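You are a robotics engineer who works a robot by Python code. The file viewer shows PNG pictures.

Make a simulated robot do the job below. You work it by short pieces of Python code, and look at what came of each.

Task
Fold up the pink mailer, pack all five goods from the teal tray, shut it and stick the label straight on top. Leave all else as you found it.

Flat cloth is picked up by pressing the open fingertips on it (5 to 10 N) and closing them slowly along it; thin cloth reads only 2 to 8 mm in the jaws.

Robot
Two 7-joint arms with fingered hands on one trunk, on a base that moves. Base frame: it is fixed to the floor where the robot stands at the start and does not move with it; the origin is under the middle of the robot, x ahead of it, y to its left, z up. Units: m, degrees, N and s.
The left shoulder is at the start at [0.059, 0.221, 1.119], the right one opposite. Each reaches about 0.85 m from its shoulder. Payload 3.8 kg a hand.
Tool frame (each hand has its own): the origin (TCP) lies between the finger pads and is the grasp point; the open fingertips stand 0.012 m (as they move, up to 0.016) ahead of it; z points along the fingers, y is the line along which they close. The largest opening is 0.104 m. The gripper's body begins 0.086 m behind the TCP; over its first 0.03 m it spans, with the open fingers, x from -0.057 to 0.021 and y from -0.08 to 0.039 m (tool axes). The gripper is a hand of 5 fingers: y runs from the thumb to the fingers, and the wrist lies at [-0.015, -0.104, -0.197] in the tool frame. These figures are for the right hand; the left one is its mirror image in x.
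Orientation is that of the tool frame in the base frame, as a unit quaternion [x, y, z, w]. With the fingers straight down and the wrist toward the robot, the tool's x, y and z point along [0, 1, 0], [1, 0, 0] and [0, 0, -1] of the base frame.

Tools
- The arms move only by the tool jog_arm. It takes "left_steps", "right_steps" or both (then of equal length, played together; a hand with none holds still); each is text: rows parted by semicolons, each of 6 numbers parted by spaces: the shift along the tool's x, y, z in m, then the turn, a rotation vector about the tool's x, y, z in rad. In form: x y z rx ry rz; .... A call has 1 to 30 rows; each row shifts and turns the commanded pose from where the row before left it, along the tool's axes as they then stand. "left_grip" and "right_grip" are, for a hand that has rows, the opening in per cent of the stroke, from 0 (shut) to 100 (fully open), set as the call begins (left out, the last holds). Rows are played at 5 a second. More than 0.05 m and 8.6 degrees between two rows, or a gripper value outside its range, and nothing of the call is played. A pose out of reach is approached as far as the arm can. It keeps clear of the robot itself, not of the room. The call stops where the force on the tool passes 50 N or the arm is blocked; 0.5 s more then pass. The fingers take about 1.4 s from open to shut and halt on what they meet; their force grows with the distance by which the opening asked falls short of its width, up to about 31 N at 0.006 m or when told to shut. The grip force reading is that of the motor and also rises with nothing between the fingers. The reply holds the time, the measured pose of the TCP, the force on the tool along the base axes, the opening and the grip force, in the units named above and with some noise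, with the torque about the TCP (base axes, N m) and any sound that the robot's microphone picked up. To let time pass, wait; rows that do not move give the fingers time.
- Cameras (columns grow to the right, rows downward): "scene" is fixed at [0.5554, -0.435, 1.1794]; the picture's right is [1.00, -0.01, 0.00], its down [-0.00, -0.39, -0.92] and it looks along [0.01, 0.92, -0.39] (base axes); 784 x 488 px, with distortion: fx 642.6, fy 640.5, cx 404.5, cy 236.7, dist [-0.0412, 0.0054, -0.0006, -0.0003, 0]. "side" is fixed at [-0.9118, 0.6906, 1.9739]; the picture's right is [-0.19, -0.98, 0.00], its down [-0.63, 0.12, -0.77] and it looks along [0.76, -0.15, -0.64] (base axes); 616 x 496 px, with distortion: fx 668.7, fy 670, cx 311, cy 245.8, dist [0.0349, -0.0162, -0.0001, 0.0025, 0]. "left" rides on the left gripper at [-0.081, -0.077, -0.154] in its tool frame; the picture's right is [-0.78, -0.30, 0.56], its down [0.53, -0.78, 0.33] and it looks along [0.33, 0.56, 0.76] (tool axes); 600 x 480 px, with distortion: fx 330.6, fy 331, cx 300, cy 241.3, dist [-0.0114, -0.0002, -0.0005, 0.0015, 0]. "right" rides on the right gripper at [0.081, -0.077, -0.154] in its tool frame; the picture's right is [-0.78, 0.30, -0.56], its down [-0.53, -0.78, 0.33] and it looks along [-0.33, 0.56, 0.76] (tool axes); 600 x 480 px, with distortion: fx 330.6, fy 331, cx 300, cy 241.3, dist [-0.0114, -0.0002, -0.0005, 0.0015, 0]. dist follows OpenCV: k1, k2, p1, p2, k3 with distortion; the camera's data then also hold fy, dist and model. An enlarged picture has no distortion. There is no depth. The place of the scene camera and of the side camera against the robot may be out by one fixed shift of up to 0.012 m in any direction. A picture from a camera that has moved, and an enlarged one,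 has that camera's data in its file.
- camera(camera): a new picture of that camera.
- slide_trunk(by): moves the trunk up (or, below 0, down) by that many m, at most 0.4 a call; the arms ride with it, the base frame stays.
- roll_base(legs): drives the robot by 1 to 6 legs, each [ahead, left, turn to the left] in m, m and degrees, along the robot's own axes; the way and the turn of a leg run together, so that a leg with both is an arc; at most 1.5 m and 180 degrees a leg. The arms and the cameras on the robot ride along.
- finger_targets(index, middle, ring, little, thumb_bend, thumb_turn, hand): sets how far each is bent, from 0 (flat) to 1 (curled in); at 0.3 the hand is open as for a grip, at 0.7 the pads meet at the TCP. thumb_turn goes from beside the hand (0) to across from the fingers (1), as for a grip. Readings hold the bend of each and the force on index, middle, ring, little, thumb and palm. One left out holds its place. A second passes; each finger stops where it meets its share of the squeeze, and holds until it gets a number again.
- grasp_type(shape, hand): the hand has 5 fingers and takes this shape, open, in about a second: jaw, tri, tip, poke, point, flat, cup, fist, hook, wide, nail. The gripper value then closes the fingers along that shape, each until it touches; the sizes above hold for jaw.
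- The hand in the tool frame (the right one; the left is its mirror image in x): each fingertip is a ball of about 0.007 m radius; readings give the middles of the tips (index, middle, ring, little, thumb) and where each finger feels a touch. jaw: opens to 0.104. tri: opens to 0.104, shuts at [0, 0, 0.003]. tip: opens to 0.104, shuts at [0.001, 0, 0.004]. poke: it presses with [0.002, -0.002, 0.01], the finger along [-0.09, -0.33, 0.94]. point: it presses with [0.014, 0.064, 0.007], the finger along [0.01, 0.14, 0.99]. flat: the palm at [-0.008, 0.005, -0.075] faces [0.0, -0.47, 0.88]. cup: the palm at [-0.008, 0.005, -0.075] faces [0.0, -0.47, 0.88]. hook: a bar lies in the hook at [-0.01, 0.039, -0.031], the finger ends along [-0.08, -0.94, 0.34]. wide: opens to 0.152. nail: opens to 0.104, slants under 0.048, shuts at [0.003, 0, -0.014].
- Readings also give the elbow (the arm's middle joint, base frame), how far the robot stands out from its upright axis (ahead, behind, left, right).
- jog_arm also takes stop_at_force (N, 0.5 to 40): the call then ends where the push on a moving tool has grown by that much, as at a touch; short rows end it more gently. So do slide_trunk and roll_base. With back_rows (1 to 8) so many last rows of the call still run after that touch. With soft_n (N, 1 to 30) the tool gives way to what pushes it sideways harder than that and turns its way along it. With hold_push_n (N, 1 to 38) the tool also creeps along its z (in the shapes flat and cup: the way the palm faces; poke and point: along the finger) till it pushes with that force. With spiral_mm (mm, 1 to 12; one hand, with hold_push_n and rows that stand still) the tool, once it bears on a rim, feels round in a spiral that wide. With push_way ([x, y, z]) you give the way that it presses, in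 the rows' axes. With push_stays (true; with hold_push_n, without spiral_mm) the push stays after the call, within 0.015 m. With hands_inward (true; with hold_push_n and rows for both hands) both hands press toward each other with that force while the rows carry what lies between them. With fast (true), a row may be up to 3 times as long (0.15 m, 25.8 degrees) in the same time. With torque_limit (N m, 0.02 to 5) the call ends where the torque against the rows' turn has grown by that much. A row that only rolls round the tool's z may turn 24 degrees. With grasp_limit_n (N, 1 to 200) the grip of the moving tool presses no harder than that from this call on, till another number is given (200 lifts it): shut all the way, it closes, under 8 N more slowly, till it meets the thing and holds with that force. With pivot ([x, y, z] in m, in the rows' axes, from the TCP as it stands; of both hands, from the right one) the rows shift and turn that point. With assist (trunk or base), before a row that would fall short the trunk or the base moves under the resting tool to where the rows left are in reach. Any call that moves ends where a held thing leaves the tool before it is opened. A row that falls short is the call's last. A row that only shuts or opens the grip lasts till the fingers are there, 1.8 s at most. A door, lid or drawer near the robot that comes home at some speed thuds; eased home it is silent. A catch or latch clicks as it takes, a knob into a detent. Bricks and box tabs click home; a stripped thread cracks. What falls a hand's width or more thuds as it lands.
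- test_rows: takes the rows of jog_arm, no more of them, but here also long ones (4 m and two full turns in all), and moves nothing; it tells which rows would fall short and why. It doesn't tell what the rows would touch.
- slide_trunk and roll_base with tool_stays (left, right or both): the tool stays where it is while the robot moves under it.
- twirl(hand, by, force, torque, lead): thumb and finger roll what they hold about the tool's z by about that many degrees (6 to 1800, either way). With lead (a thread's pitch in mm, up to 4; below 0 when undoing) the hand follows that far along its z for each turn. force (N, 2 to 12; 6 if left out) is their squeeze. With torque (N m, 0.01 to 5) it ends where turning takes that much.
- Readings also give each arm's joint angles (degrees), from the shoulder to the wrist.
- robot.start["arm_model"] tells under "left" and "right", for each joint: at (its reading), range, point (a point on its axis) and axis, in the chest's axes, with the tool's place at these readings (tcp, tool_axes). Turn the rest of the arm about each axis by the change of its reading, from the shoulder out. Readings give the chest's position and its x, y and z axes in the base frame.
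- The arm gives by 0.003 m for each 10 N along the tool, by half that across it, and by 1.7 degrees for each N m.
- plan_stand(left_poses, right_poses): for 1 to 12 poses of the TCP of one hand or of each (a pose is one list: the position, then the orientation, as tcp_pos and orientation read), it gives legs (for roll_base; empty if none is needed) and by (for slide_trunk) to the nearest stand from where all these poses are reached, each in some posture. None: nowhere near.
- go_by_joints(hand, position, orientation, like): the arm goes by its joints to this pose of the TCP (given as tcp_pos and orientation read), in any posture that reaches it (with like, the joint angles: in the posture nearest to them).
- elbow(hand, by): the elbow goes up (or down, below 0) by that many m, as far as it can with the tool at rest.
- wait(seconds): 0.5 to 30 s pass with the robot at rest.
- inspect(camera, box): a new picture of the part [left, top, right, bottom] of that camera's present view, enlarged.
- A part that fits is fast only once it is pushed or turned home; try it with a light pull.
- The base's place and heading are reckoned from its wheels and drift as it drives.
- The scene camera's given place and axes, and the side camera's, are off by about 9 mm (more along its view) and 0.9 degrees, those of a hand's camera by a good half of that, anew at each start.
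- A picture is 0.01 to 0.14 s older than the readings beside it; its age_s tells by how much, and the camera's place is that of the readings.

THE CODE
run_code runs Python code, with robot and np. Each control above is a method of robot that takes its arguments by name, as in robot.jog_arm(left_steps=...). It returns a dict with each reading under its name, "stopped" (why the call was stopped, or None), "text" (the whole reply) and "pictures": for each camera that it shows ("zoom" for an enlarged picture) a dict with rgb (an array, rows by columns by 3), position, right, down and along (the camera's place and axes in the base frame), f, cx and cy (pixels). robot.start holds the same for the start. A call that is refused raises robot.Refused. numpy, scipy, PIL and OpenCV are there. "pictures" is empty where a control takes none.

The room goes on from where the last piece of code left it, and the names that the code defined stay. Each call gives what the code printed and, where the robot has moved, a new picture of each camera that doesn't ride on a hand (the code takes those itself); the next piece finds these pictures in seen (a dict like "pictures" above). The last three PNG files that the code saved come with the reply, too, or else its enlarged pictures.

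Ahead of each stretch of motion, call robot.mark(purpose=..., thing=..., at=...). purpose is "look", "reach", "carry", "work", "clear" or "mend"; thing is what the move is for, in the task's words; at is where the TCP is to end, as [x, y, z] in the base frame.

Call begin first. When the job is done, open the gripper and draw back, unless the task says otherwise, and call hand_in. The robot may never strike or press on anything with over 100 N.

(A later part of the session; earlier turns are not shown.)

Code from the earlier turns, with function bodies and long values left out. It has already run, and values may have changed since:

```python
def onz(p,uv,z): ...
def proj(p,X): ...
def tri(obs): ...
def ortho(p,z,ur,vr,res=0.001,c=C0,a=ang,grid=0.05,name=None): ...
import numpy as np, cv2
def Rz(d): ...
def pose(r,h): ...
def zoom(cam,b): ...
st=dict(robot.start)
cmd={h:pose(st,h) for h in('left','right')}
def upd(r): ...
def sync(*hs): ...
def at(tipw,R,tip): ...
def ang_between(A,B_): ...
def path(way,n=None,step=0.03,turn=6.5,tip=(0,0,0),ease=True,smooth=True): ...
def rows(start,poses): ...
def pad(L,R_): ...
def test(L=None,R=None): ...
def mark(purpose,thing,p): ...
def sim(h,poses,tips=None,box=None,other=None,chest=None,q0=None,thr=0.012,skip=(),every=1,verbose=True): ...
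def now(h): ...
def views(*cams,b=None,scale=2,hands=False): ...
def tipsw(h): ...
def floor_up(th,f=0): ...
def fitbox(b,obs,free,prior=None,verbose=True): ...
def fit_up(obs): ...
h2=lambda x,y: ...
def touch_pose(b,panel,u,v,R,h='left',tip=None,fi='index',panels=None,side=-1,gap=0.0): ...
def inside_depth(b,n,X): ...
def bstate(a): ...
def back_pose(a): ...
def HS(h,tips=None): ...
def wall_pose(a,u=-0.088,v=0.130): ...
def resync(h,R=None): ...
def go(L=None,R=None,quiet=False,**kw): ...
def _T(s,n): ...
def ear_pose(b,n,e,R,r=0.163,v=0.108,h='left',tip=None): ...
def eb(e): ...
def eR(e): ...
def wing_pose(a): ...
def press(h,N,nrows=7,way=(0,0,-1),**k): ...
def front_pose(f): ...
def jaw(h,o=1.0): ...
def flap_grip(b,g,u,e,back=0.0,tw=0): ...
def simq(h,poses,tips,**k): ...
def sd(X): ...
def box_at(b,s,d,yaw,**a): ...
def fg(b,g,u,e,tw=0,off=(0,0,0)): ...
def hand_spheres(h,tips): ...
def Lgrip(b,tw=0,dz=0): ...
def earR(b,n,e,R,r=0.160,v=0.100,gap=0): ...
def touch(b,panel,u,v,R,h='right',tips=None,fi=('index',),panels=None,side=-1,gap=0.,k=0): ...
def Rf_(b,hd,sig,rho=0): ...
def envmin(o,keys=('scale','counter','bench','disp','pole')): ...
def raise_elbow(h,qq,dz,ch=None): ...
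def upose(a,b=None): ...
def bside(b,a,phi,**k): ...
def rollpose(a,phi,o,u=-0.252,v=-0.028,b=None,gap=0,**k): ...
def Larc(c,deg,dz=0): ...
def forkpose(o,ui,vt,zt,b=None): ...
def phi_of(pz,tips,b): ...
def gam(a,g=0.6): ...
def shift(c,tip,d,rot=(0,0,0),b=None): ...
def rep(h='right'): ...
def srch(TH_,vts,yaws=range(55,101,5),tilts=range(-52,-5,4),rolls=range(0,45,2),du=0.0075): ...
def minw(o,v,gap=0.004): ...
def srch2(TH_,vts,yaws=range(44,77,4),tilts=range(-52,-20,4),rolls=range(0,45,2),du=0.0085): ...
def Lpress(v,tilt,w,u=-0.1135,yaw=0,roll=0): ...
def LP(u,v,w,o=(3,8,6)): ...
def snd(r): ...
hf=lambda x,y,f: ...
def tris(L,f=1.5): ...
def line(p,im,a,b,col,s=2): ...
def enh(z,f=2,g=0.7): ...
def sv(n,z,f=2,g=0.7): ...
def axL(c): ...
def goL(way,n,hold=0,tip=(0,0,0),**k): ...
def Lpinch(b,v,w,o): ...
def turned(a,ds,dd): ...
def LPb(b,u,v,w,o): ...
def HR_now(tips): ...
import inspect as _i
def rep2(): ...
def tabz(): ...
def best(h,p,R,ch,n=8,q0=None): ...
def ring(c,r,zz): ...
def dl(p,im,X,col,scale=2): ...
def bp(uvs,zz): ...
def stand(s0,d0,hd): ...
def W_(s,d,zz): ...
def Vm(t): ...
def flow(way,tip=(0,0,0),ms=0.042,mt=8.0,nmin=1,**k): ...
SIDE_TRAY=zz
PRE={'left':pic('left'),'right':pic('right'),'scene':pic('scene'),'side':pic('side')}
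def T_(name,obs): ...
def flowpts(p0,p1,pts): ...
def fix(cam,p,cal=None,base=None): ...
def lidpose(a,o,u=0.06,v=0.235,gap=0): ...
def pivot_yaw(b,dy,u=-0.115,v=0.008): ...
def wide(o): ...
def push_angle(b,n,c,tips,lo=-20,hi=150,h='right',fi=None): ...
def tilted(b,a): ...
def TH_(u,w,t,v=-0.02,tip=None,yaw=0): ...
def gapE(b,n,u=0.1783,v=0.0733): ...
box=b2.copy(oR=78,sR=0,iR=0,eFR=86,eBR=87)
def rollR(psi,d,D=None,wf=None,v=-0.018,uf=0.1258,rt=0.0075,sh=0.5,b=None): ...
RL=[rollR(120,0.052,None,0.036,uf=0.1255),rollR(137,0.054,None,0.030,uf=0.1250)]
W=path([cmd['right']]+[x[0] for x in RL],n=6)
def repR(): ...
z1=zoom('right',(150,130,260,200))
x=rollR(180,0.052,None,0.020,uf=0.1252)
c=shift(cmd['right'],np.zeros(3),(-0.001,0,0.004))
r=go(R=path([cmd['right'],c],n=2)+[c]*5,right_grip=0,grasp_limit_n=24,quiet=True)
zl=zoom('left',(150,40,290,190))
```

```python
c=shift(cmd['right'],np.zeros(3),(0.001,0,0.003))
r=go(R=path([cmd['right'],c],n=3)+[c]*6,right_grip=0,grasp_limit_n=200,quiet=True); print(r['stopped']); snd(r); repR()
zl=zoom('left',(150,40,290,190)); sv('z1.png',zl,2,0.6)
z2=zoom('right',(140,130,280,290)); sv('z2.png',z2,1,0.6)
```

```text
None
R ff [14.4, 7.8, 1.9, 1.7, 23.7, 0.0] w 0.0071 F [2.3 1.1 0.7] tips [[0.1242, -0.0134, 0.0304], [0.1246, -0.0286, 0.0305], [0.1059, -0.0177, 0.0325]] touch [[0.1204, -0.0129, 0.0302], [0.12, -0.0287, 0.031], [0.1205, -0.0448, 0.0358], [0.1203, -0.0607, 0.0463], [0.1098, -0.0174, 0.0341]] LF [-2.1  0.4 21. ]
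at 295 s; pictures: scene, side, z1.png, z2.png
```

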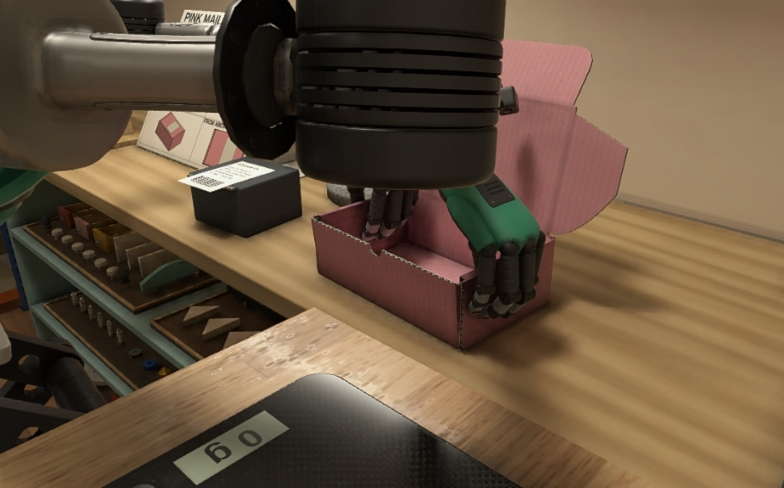

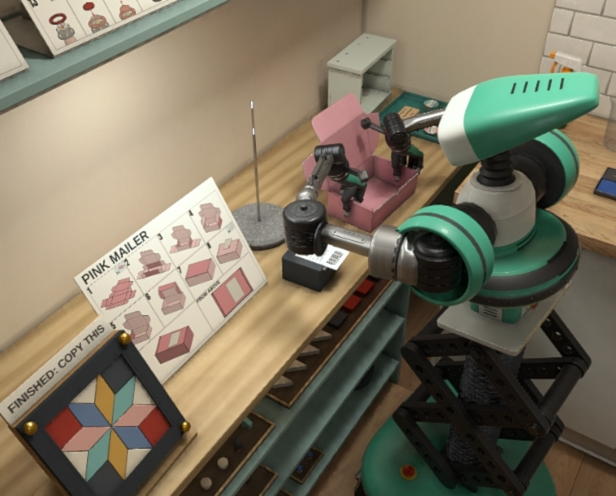

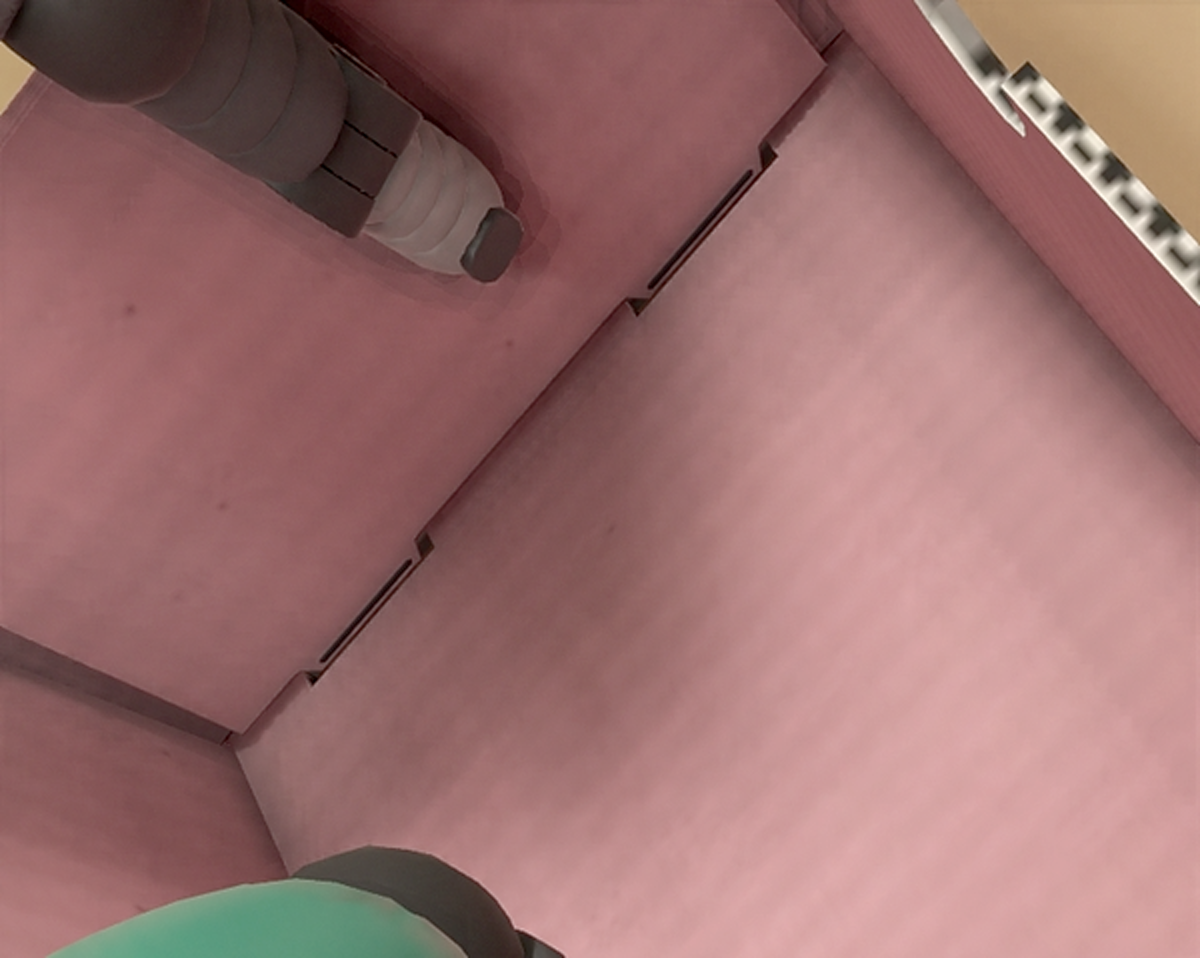

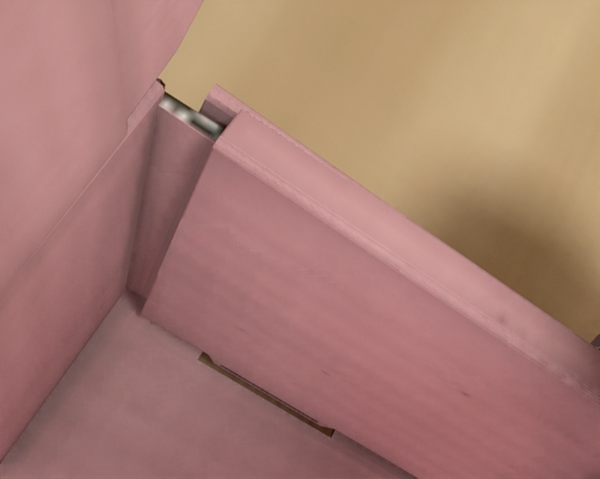

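```python
c=shift(cmd['right'],np.array([0,0,0.003]),(0.0,0,-0.008),(0,-5,0))
r=go(R=path([cmd['right'],c],n=5)+[c]*2,quiet=True); print(r['stopped']); snd(r); repR()
zl=zoom('left',(150,40,290,190)); sv('z1.png',zl,2,0.6)
z2=zoom('right',(140,130,280,290)); sv('z2.png',z2,1,0.6)
```

```text
None
R ff [15.0, 7.5, 2.1, 3.2, 25.8, 0.0] w 0.0077 F [ 1.6 -2.3 10.4] tips [[0.1259, -0.0118, 0.0284], [0.1265, -0.0275, 0.0282], [0.1072, -0.0178, 0.0292]] touch [[0.1217, -0.0123, 0.029], [0.1219, -0.0286, 0.0288], [0.1215, -0.0452, 0.0331], [0.1218, -0.0605, 0.0439], [0.112, -0.0175, 0.0303]] LF [ 0.   2.9 19.5]
at 296 s; pictures: scene, side, z1.png, z2.png
```

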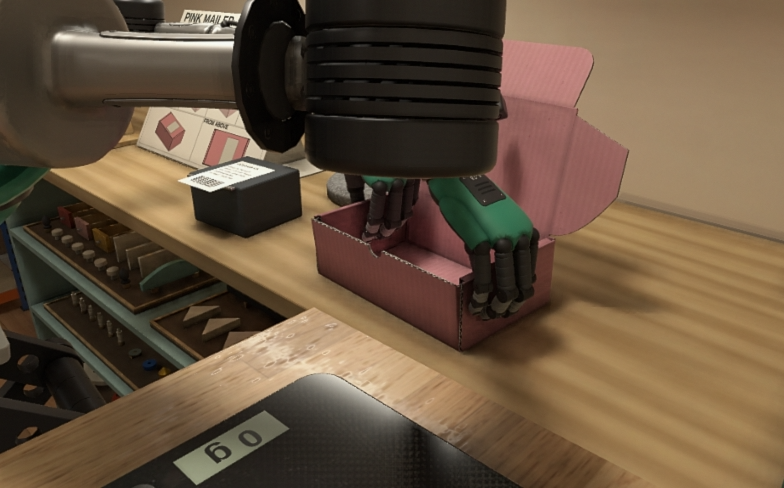

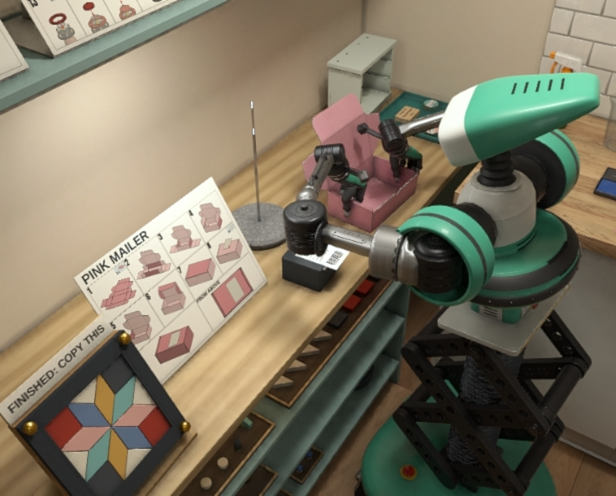

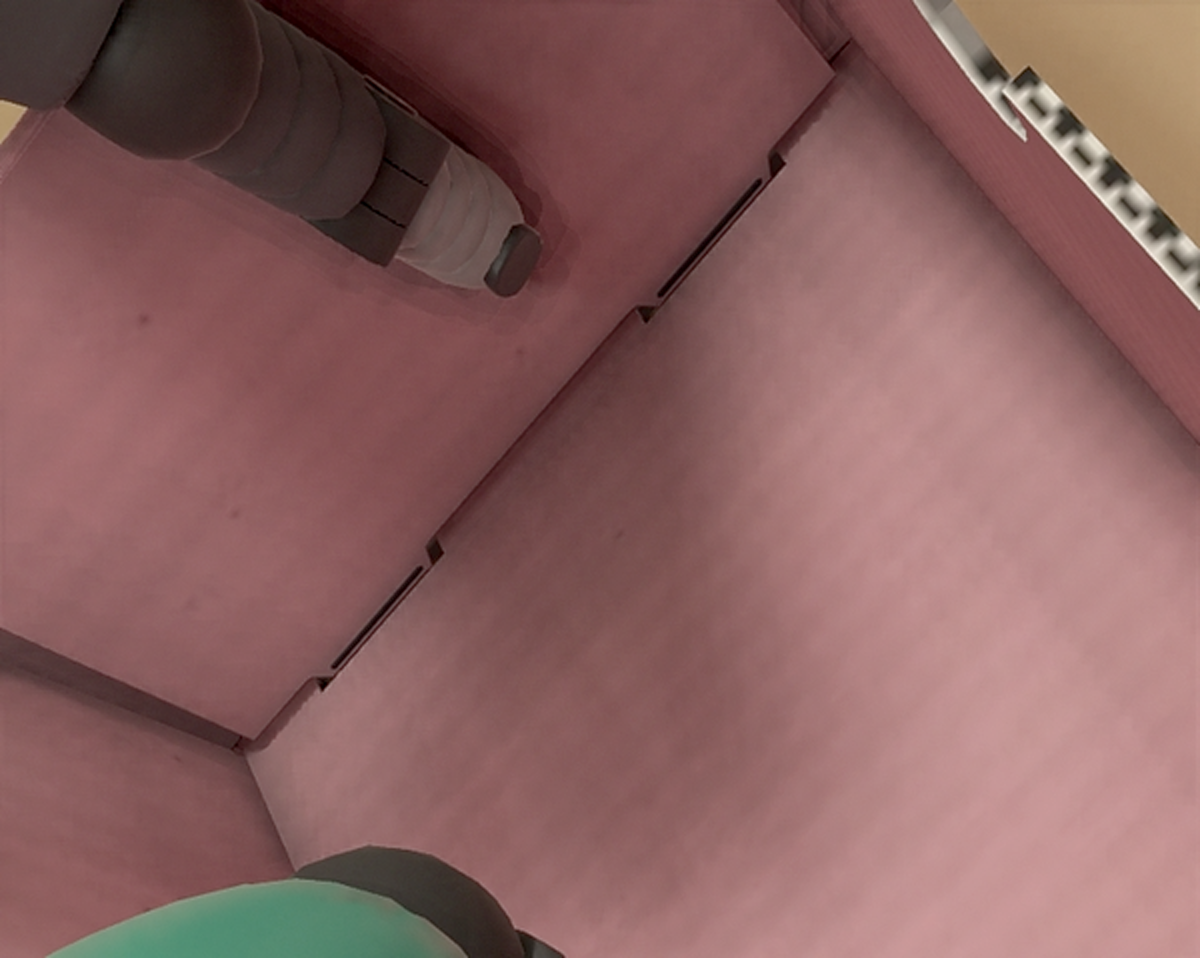

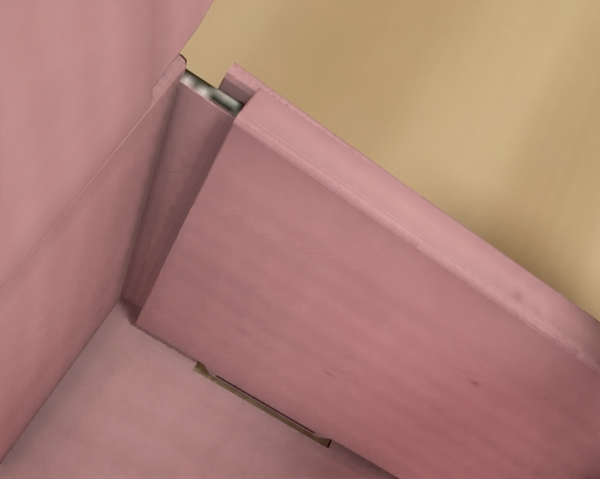

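```python
r=press('right',34,nrows=8,quiet=True); print(r['stopped']); snd(r); repR()
zl=zoom('left',(150,40,290,190)); sv('z1.png',zl,2,0.6)
```

```text
None
  SOUND: heard: click, click
R ff [19.7, 10.0, 2.7, 2.6, 33.0, 0.1] w 0.0101 F [ 1.6 -1.  34.9] tips [[0.1223, -0.0131, 0.0259], [0.1239, -0.027, 0.0271], [0.1052, -0.0173, 0.0283]] touch [[0.1198, -0.0138, 0.0266], [0.1198, -0.0273, 0.0273], [0.1197, -0.044, 0.03], [0.1192, -0.0594, 0.0403], [0.1095, -0.018, 0.0298]] LF [ 0.4  5.8 18.8]
at 298 s; pictures: scene, side, z1.png
```

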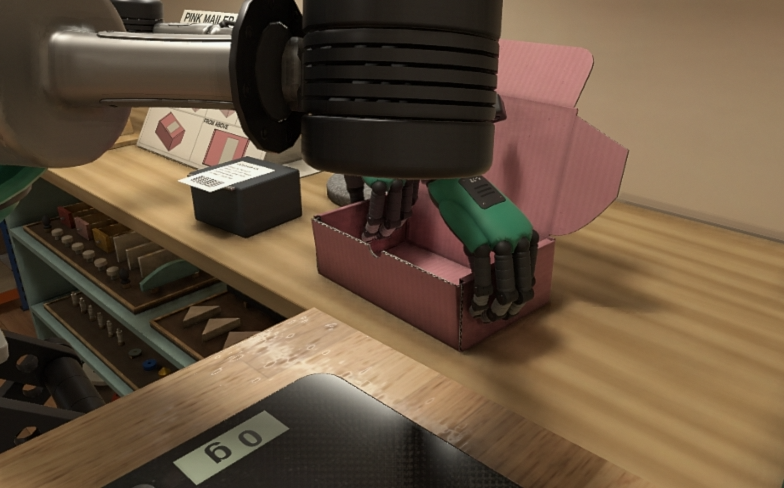

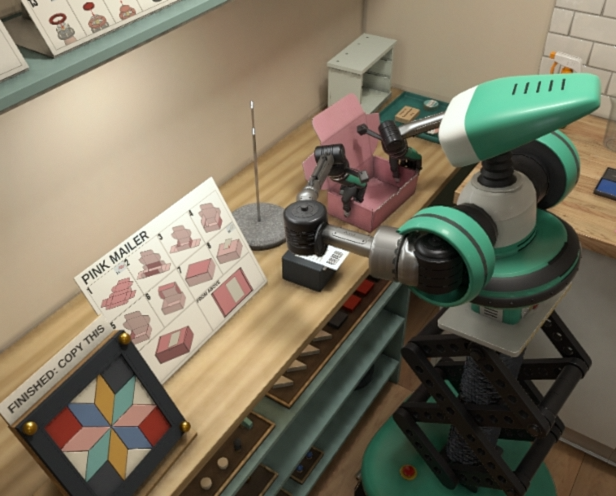

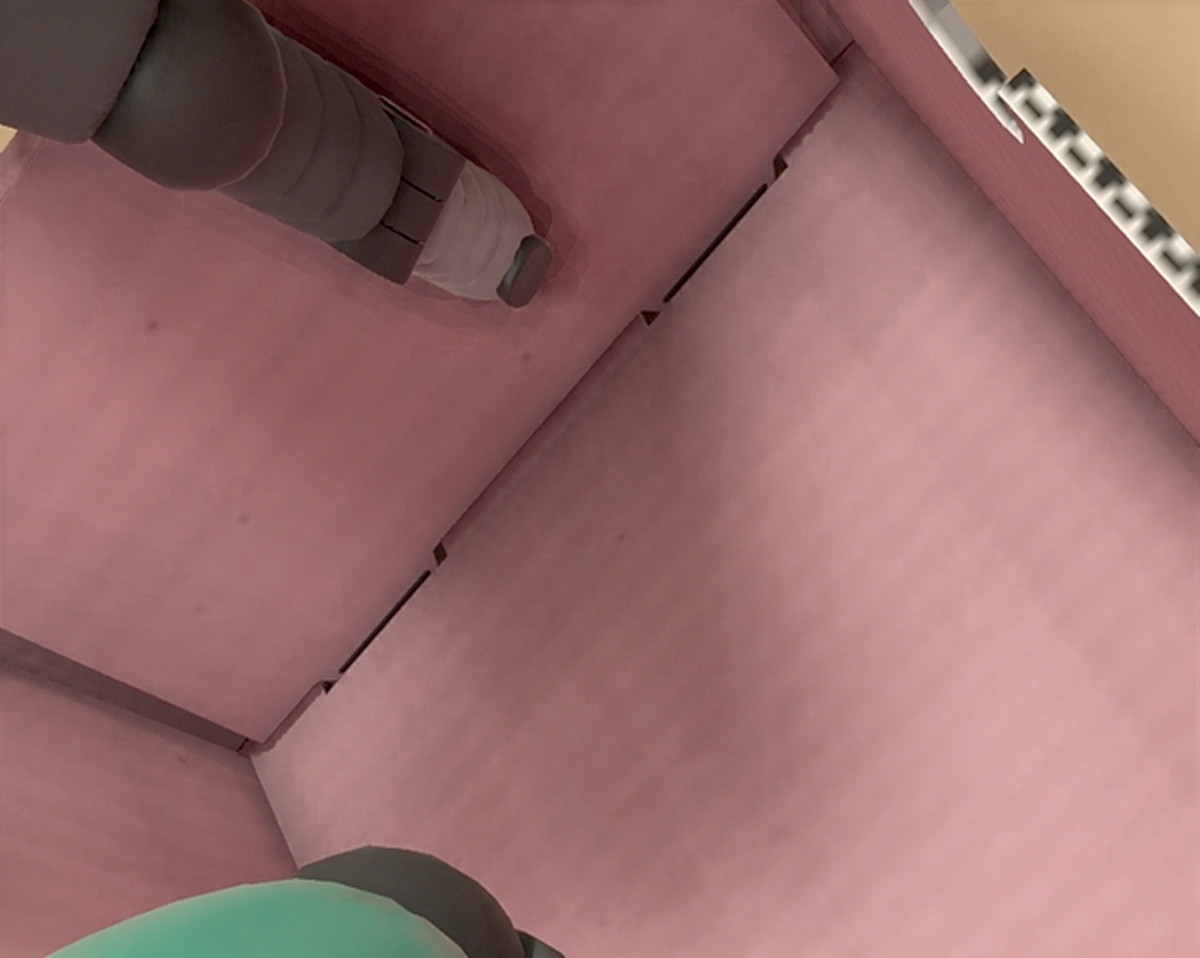

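```python
box.a.update(oR=90,sR=80,iR=100)
print(box.c,box.yaw,box.a)
V=views('left','right','side',b=box,scale=2)
rep2()
print(st['text'])
```

```text
[0.5958 0.2283 0.8243] -48.49524549918117 {'B': np.float64(84.36797988689439), 'lid': np.float64(-8.82378207054221), 'wL': np.float64(-17.390472268954145), 'eBL': 90, 'F': 85.5, 'eFL': 90, 'eFR': 89, 'wR': np.float64(-0.6721677155595706), 'oL': 90, 'sL': 78, 'iL': 102, 'eBR': 89, 'oR': 90, 'flap': -22, 'sR': 80, 'iR': 100}
left tip [-0.1058 -0.0036  0.0298] F box [ 0.9  4.6 19.4] ff [19.1, 10.2, 1.9, 0.0, 30.1, 0.0] touch [-0.0064, -0.001, 0.0033] Ltq [0.03, 0.05, -0.06] LF [ 0.4  5.8 18.8] snd [('heard', 'click, click')]
right tip [ 0.1223 -0.0131  0.0259] F box [ 1.6 -1.2 28.1] ff [19.7, 10.0, 2.7, 2.6, 33.0, 0.1] touch [0.002, 0.0071, 0.0026] Ltq [0.03, 0.05, -0.06] LF [ 0.4  5.8 18.8] snd [('heard', 'click, click')]
left [[-0.1097, -0.0045, 0.0293], [-0.1101, 0.0113, 0.0284], [-0.1095, 0.028, 0.0335], None, [-0.1185, 0.0028, 0.0323]] [0.71, 0.72, 0.72, 0.72, 0.64, 1.0]
right [[0.1198, -0.0138, 0.0266], [0.1198, -0.0273, 0.0273], [0.1197, -0.044, 0.03], [0.1192, -0.0594, 0.0403], [0.1095, -0.018, 0.0298]] [0.69, 0.68, 0.68, 0.69, 0.67, 1.0]
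t: 298.0
left_tcp_pos: [0.5258, 0.3099, 0.8567]
left_orientation: [0.95, 0.302, -0.024, -0.071]
left_wrist_force: [4.6, 3.6, 18.8]
left_mean force: [4.06, 2.38, 19.39]
left_still pressing with: 20
left_torque: [0.03, 0.05, -0.06]
left_width: 0.0018
left_grip_force: 31.3
left_shape: jaw
left_bend: [0.71, 0.72, 0.72, 0.72, 0.64, 1.0]
left_finger forces: [19.1, 10.2, 1.9, 0.0, 30.1, 0.0]
left_fingertips: [[-0.005, 0.0027, 0.0022], [0.0094, 0.0014, 0.0037], [0.0273, 0.0, -0.0005], [0.0425, -0.0001, -0.0137], [-0.0013, -0.0156, 0.0027]]
left_touch: [[-0.0064, -0.001, 0.0033], [0.0093, -0.003, 0.0045], [0.026, -0.0049, -0.0004], -, [-0.0001, -0.0109, 0.0017]]
left_joint angles: [93.0, 14.2, -90.7, 79.7, 99.1, -62.3, -32.6]
left_elbow: [0.1919, 0.4961, 1.0857]
right_tcp_pos: [0.6586, 0.1333, 0.8536]
right_orientation: [0.934, 0.357, 0.003, -0.01]
right_wrist_force: [0.3, -1.9, 34.9]
right_mean force: [0.17, -1.95, 28.06]
right_torque: [-0.13, 0.02, 0.19]
right_width: 0.0101
right_grip_force: 30.9
right_shape: wide
right_bend: [0.69, 0.68, 0.68, 0.69, 0.67, 1.0]
right_finger forces: [19.7, 10.0, 2.7, 2.6, 33.0, 0.1]
right_fingertips: [[0.0027, 0.0096, 0.0033], [-0.0112, 0.0111, 0.0019], [-0.0279, 0.0118, -0.0006], [-0.0431, 0.0106, -0.0126], [-0.0014, -0.0075, 0.0011]]
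right_touch: [[0.002, 0.0071, 0.0026], [-0.0114, 0.007, 0.0017], [-0.0281, 0.0068, -0.0012], [-0.0434, 0.006, -0.0117], [-0.0021, -0.0032, -0.0005]]
right_joint angles: [101.6, 57.9, -104.3, 110.4, -116.7, 105.4, -40.1]
right_elbow: [0.5682, -0.1246, 1.1223]
right joints allow a turn about the tool's z of: [240.0, -110.0]
trunk travel left (down, up): [-0.2, 0.257]
robot x, y, heading: [0.0969, 0.0693, 39.4]
stands out: [0.555, 0.344, 0.333, 0.523]
chest position: [0.1053, 0.0845, 1.1287]
chest axes: [[0.7601, 0.6287, -0.1644], [-0.6376, 0.7704, -0.002], [0.1254, 0.1063, 0.9864]]
heard: click, click
at 298 s; pictures: v_left.png, v_right.png, v_side.png
```

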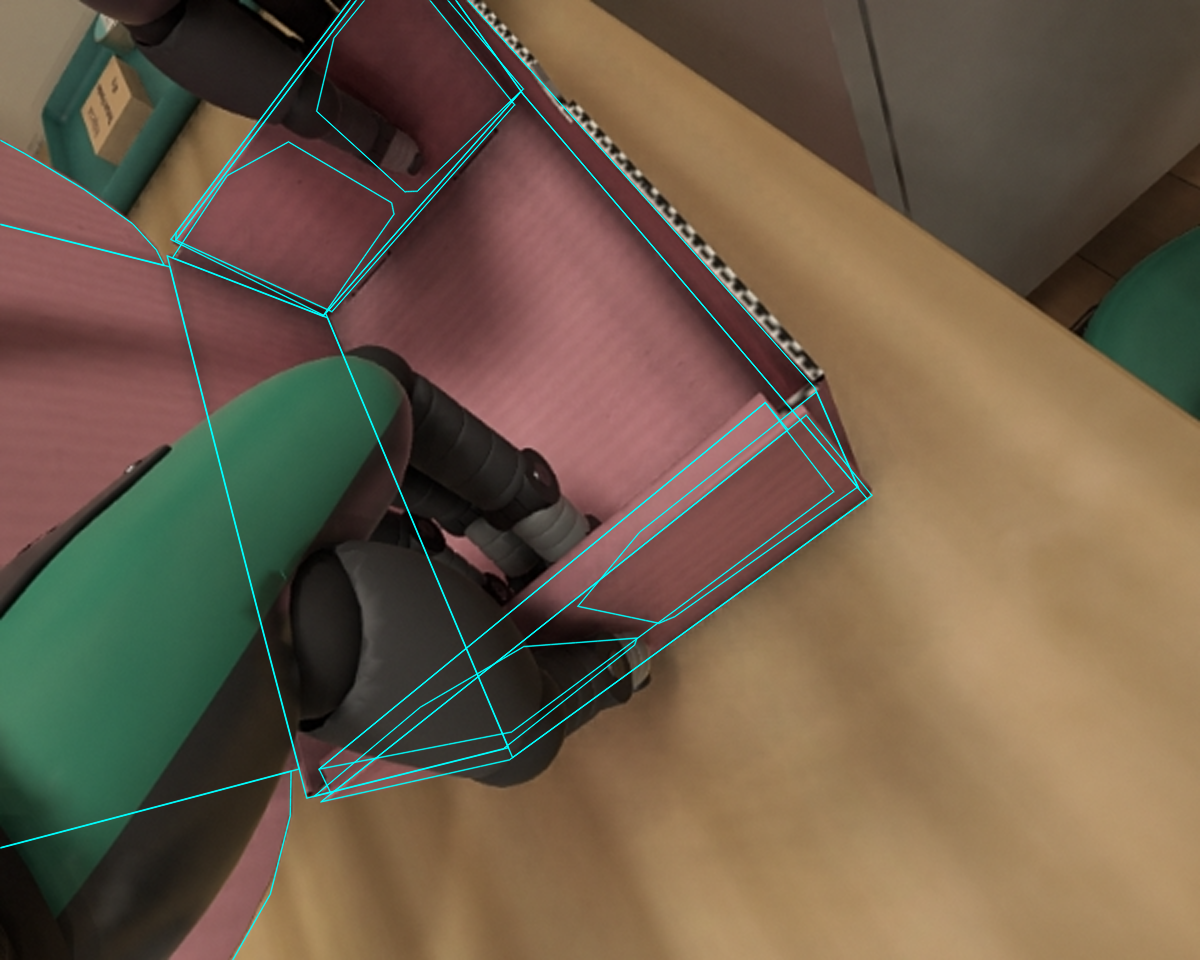

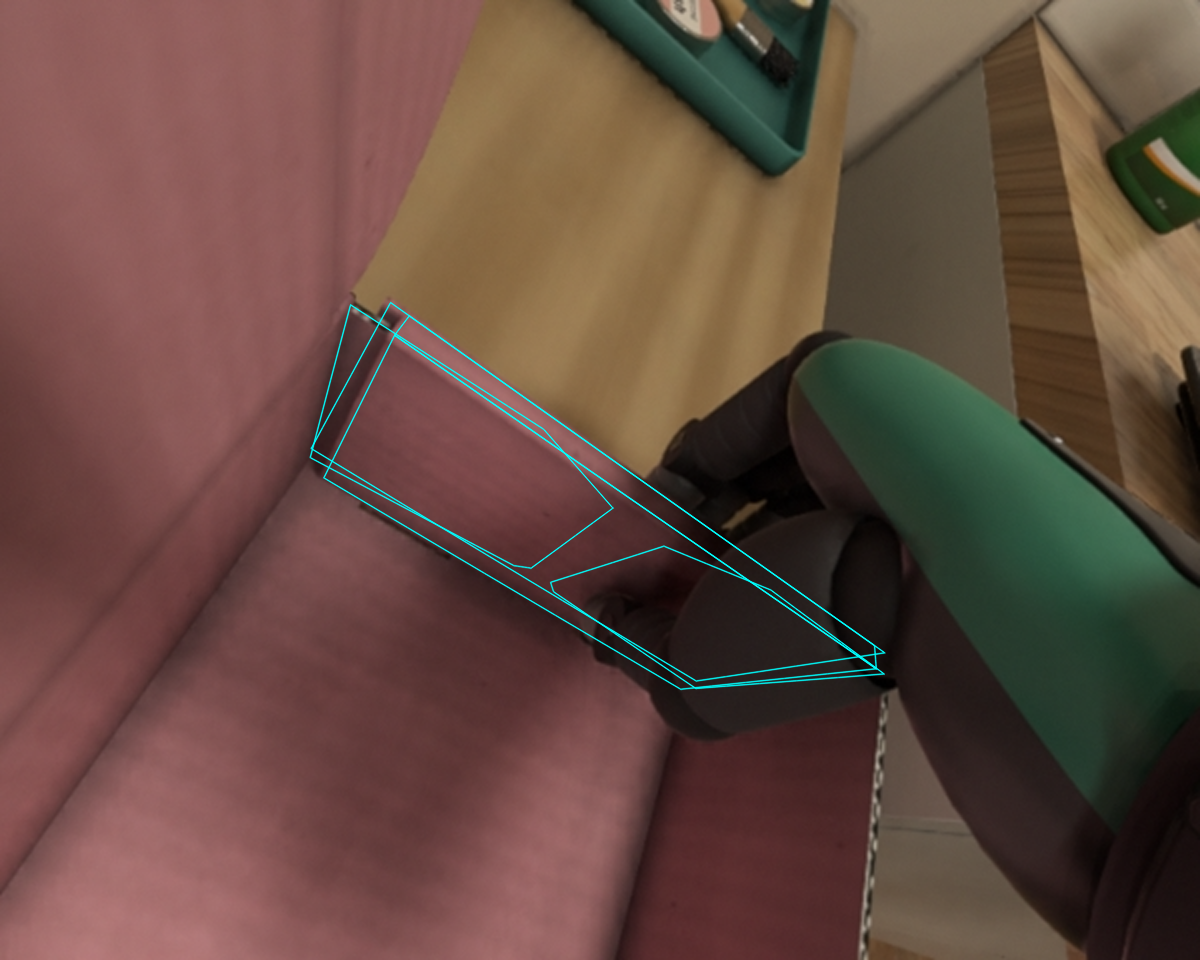

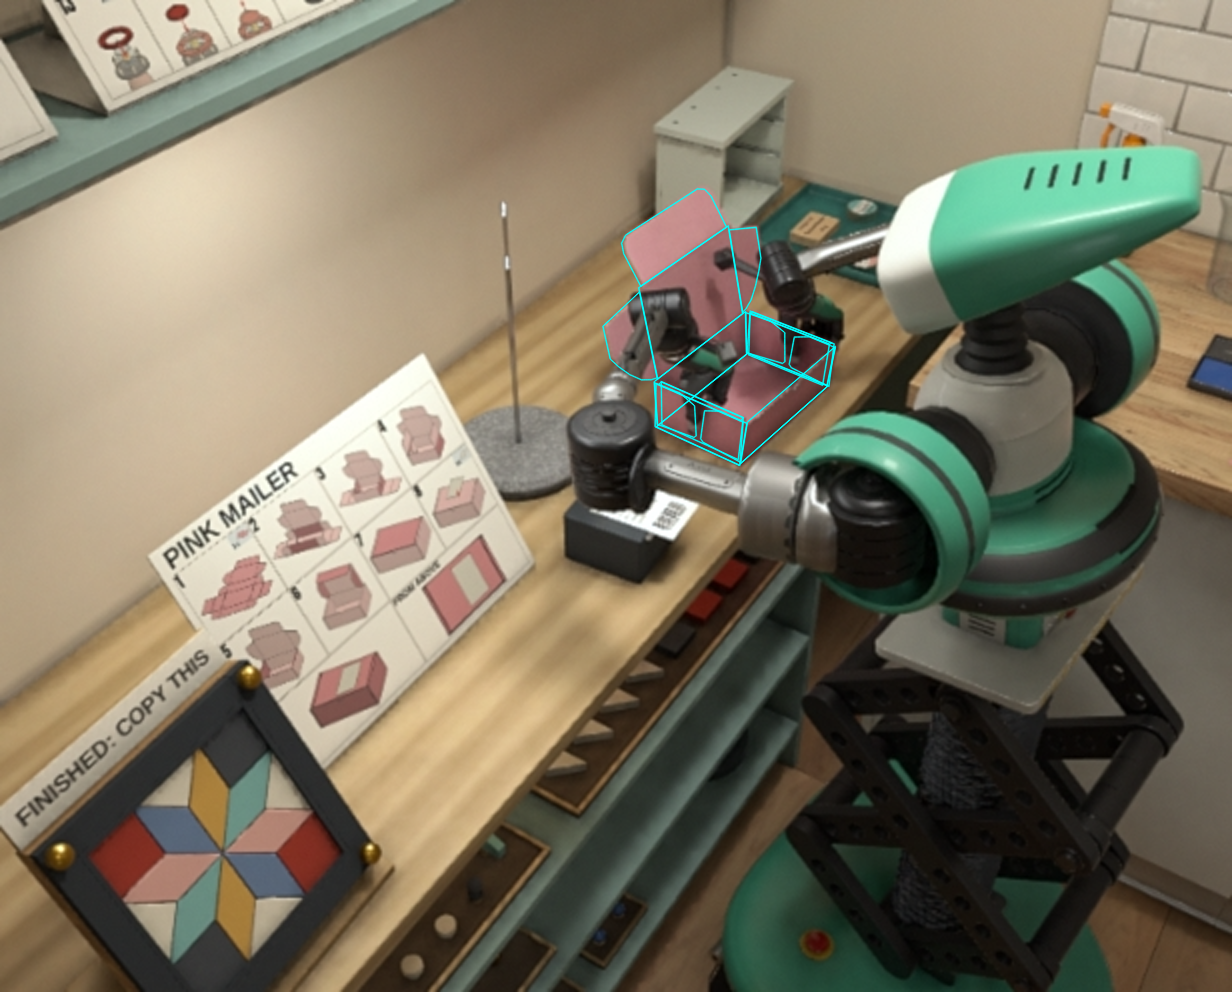

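```python
print(PRE.keys())
sv('a.png',PRE['rtray'],2,0.8)
z=zoom('side',(370,80,470,155)); sv('b.png',z,2,0.8); ZS=z
z=zoom('side',(70,170,280,370)); sv('c.png',z,2,0.9)
print(PRE['rtray']['rgb'].shape, ZS['rgb'].shape)
```

```text
dict_keys(['left', 'right', 'scene', 'side', 'ltray', 'rtray', 'rbox', 'sbox'])
(479, 600, 3) (500, 616, 3)
at 298 s; pictures: a.png, b.png, c.png
```

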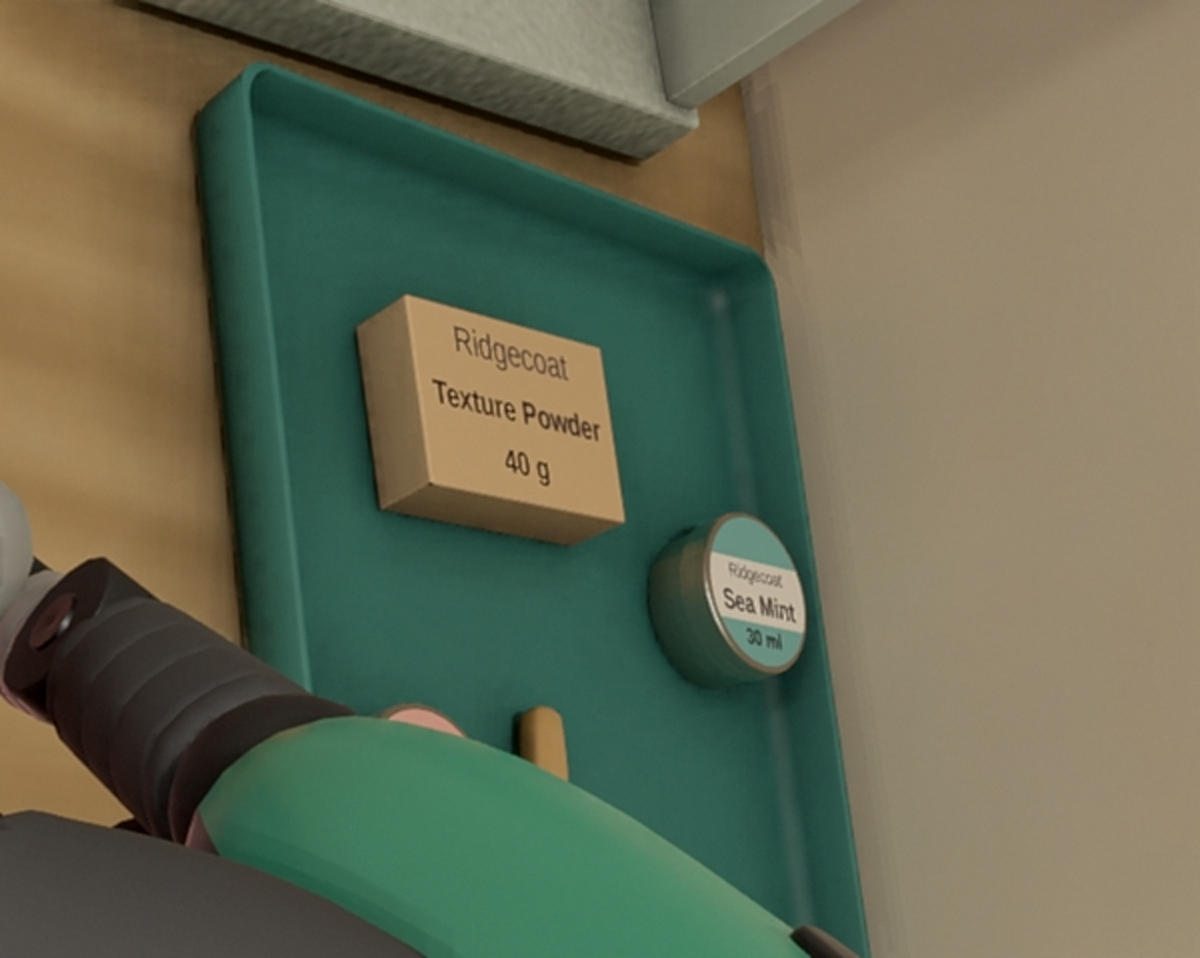

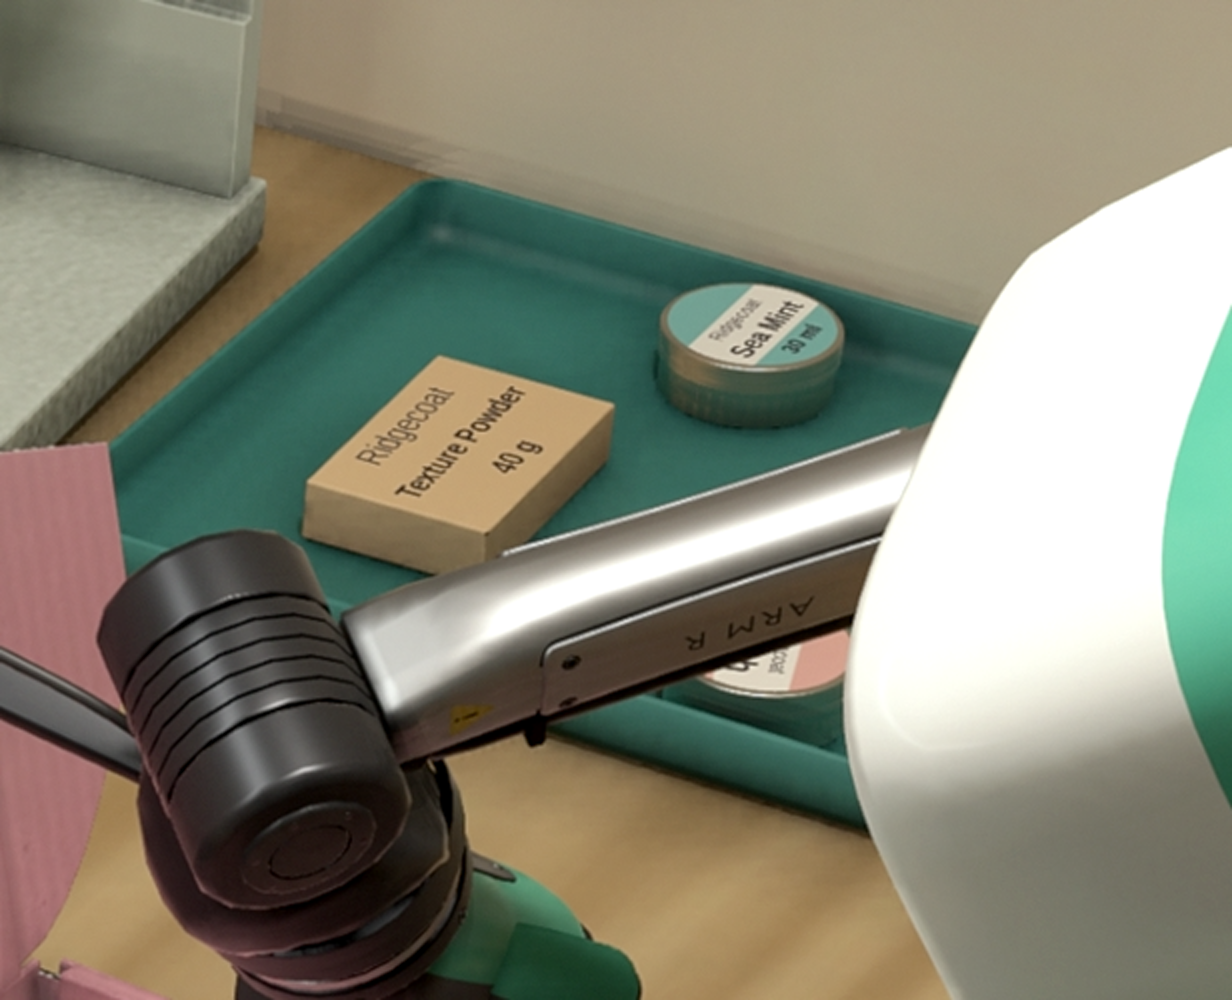

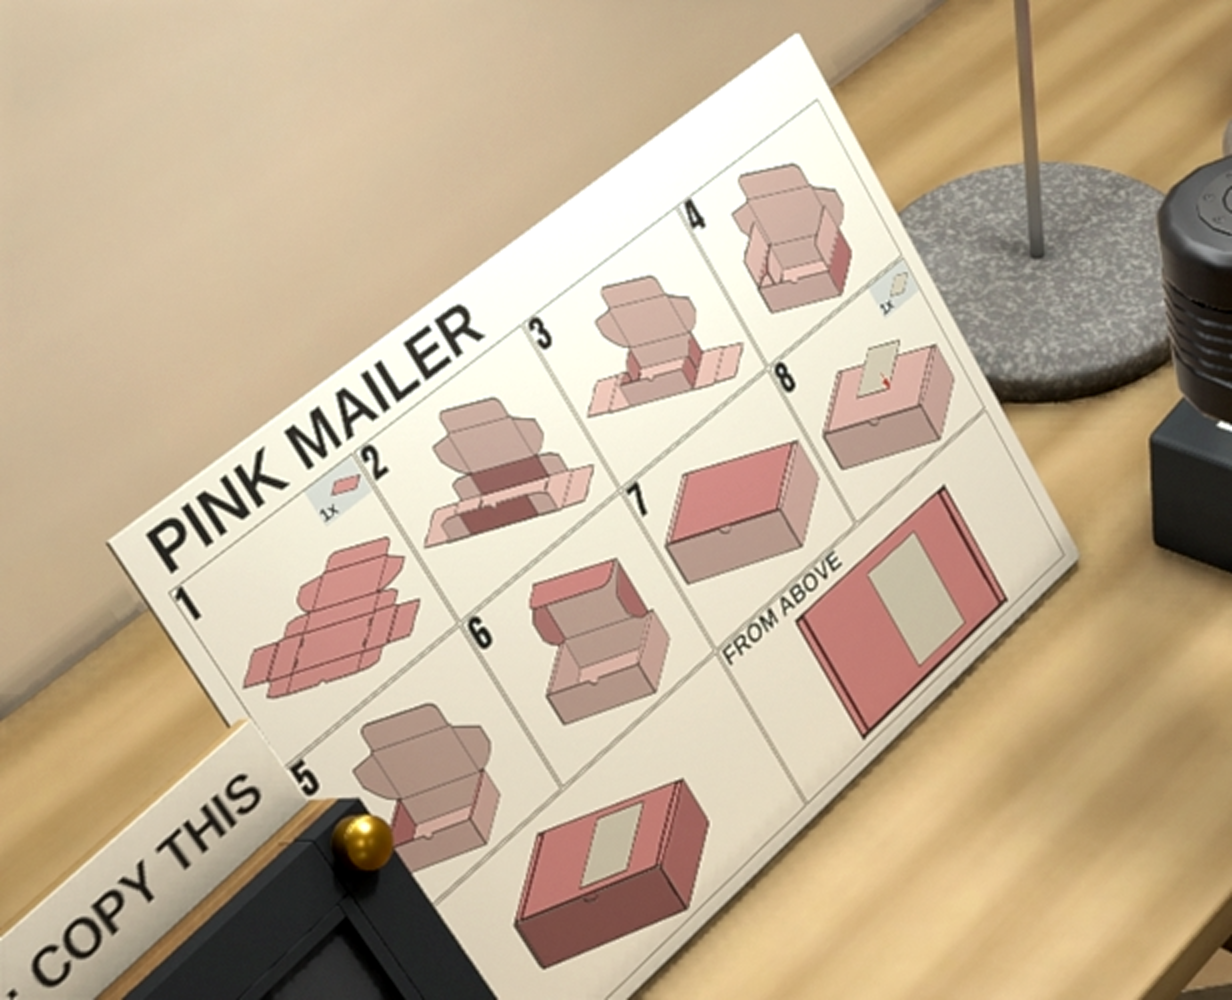

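```python
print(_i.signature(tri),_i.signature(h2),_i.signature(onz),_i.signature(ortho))
pr=PRE['rtray']
def T2(a,b,p1=pr,p2=ZS): 
    o=tri([(p1,h2(*a)),(p2,h2(*b))]); return o
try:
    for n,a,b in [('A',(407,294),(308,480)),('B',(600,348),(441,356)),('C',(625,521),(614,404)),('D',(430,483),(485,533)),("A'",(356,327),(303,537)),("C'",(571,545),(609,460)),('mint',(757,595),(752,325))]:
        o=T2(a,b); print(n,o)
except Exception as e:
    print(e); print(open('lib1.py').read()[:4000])
```

```text
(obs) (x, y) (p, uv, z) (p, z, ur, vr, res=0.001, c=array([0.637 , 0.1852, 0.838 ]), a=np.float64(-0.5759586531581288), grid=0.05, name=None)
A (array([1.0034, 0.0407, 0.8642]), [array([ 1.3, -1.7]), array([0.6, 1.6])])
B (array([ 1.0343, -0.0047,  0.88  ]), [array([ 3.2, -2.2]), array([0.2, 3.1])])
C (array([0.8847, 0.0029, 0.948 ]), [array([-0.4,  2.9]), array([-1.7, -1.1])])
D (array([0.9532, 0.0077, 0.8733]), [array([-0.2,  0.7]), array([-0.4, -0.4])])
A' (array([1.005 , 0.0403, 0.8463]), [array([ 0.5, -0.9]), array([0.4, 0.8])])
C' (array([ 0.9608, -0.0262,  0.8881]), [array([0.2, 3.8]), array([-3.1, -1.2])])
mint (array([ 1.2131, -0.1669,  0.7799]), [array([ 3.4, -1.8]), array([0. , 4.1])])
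at 298 s; pictures: none, as the robot has not moved
```

```python
def hgt(p,top,bot,z0):
    X=np.ravel(onz(p,h2(*bot),z0)); zs=np.linspace(0,0.06,601); e=[np.linalg.norm(proj(p,X+[0,0,z])[0]-h2(*top)) for z in zs]; return X.round(4),zs[np.argmin(e)],round(min(e),1)
ZF=0.8235
print(hgt(ZS,(308,480),(303,537),ZF),hgt(ZS,(614,404),(609,460),ZF))
print(hgt(pr,(407,294),(356,327),ZF),hgt(pr,(430,483),(380,510),ZF),hgt(pr,(625,521),(571,545),ZF))
for n,a,b in [('A',(407,294),(308,480)),('B',(600,348),(441,356)),('C',(625,521),(614,404)),('D',(430,483),(485,533)),('mint',(757,595),(752,325))]:
    X=np.ravel(onz(pr,h2(*a),ZF+0.02)); Y=np.ravel(onz(ZS,h2(*b),ZF+0.02)); print(n,X.round(4),Y.round(4),sd(X),sd(Y))
print(pr['position'],pr['along'])
z=zoom('right',(270,0,450,110)); sv('a.png',z,2,0.7); ZR=z
z=zoom('left',(0,0,130,110)); sv('b.png',z,2,0.7); ZL=z
z=SIDE_TRAY; sv('c.png',z,2,0.8)
```

```text
(array([1.0448, 0.0269, 0.8235]), np.float64(0.0179), np.float64(0.1)) (array([ 1.0709, -0.0709,  0.8235]), np.float64(0.017599999999999998), np.float64(0.8))
(array([1.0382, 0.0338, 0.8235]), np.float64(0.017599999999999998), np.float64(0.1)) (array([ 1.0013, -0.0065,  0.8235]), np.float64(0.0169), np.float64(0.4)) (array([ 1.0639, -0.0627,  0.8235]), np.float64(0.017499999999999998), np.float64(0.1))
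A [1.0344 0.0345 0.8435] [1.0411 0.0282 0.8435] [[0.3692 0.2867]] [[0.3784 0.2865]]
B [ 1.0961 -0.0218  0.8435] [ 1.1031 -0.0293  0.8435] [[0.4527 0.2861]] [[0.4629 0.2852]]
C [ 1.0597 -0.0613  0.8435] [ 1.0669 -0.0688  0.8435] [[0.4521 0.2324]] [[0.4625 0.2316]]
D [ 0.9969 -0.0049  0.8435] [ 1.0034 -0.0112  0.8435] [[0.3677 0.2322]] [[0.3768 0.232 ]]
mint [ 1.0948 -0.1143  0.8435] [ 1.1042 -0.1222  0.8435] [[0.5137 0.2165]] [[0.5259 0.217 ]]
[0.5655 0.1226 1.1406] [ 0.4196 -0.2416 -0.8749]
at 298 s; pictures: a.png, b.png, c.png
```

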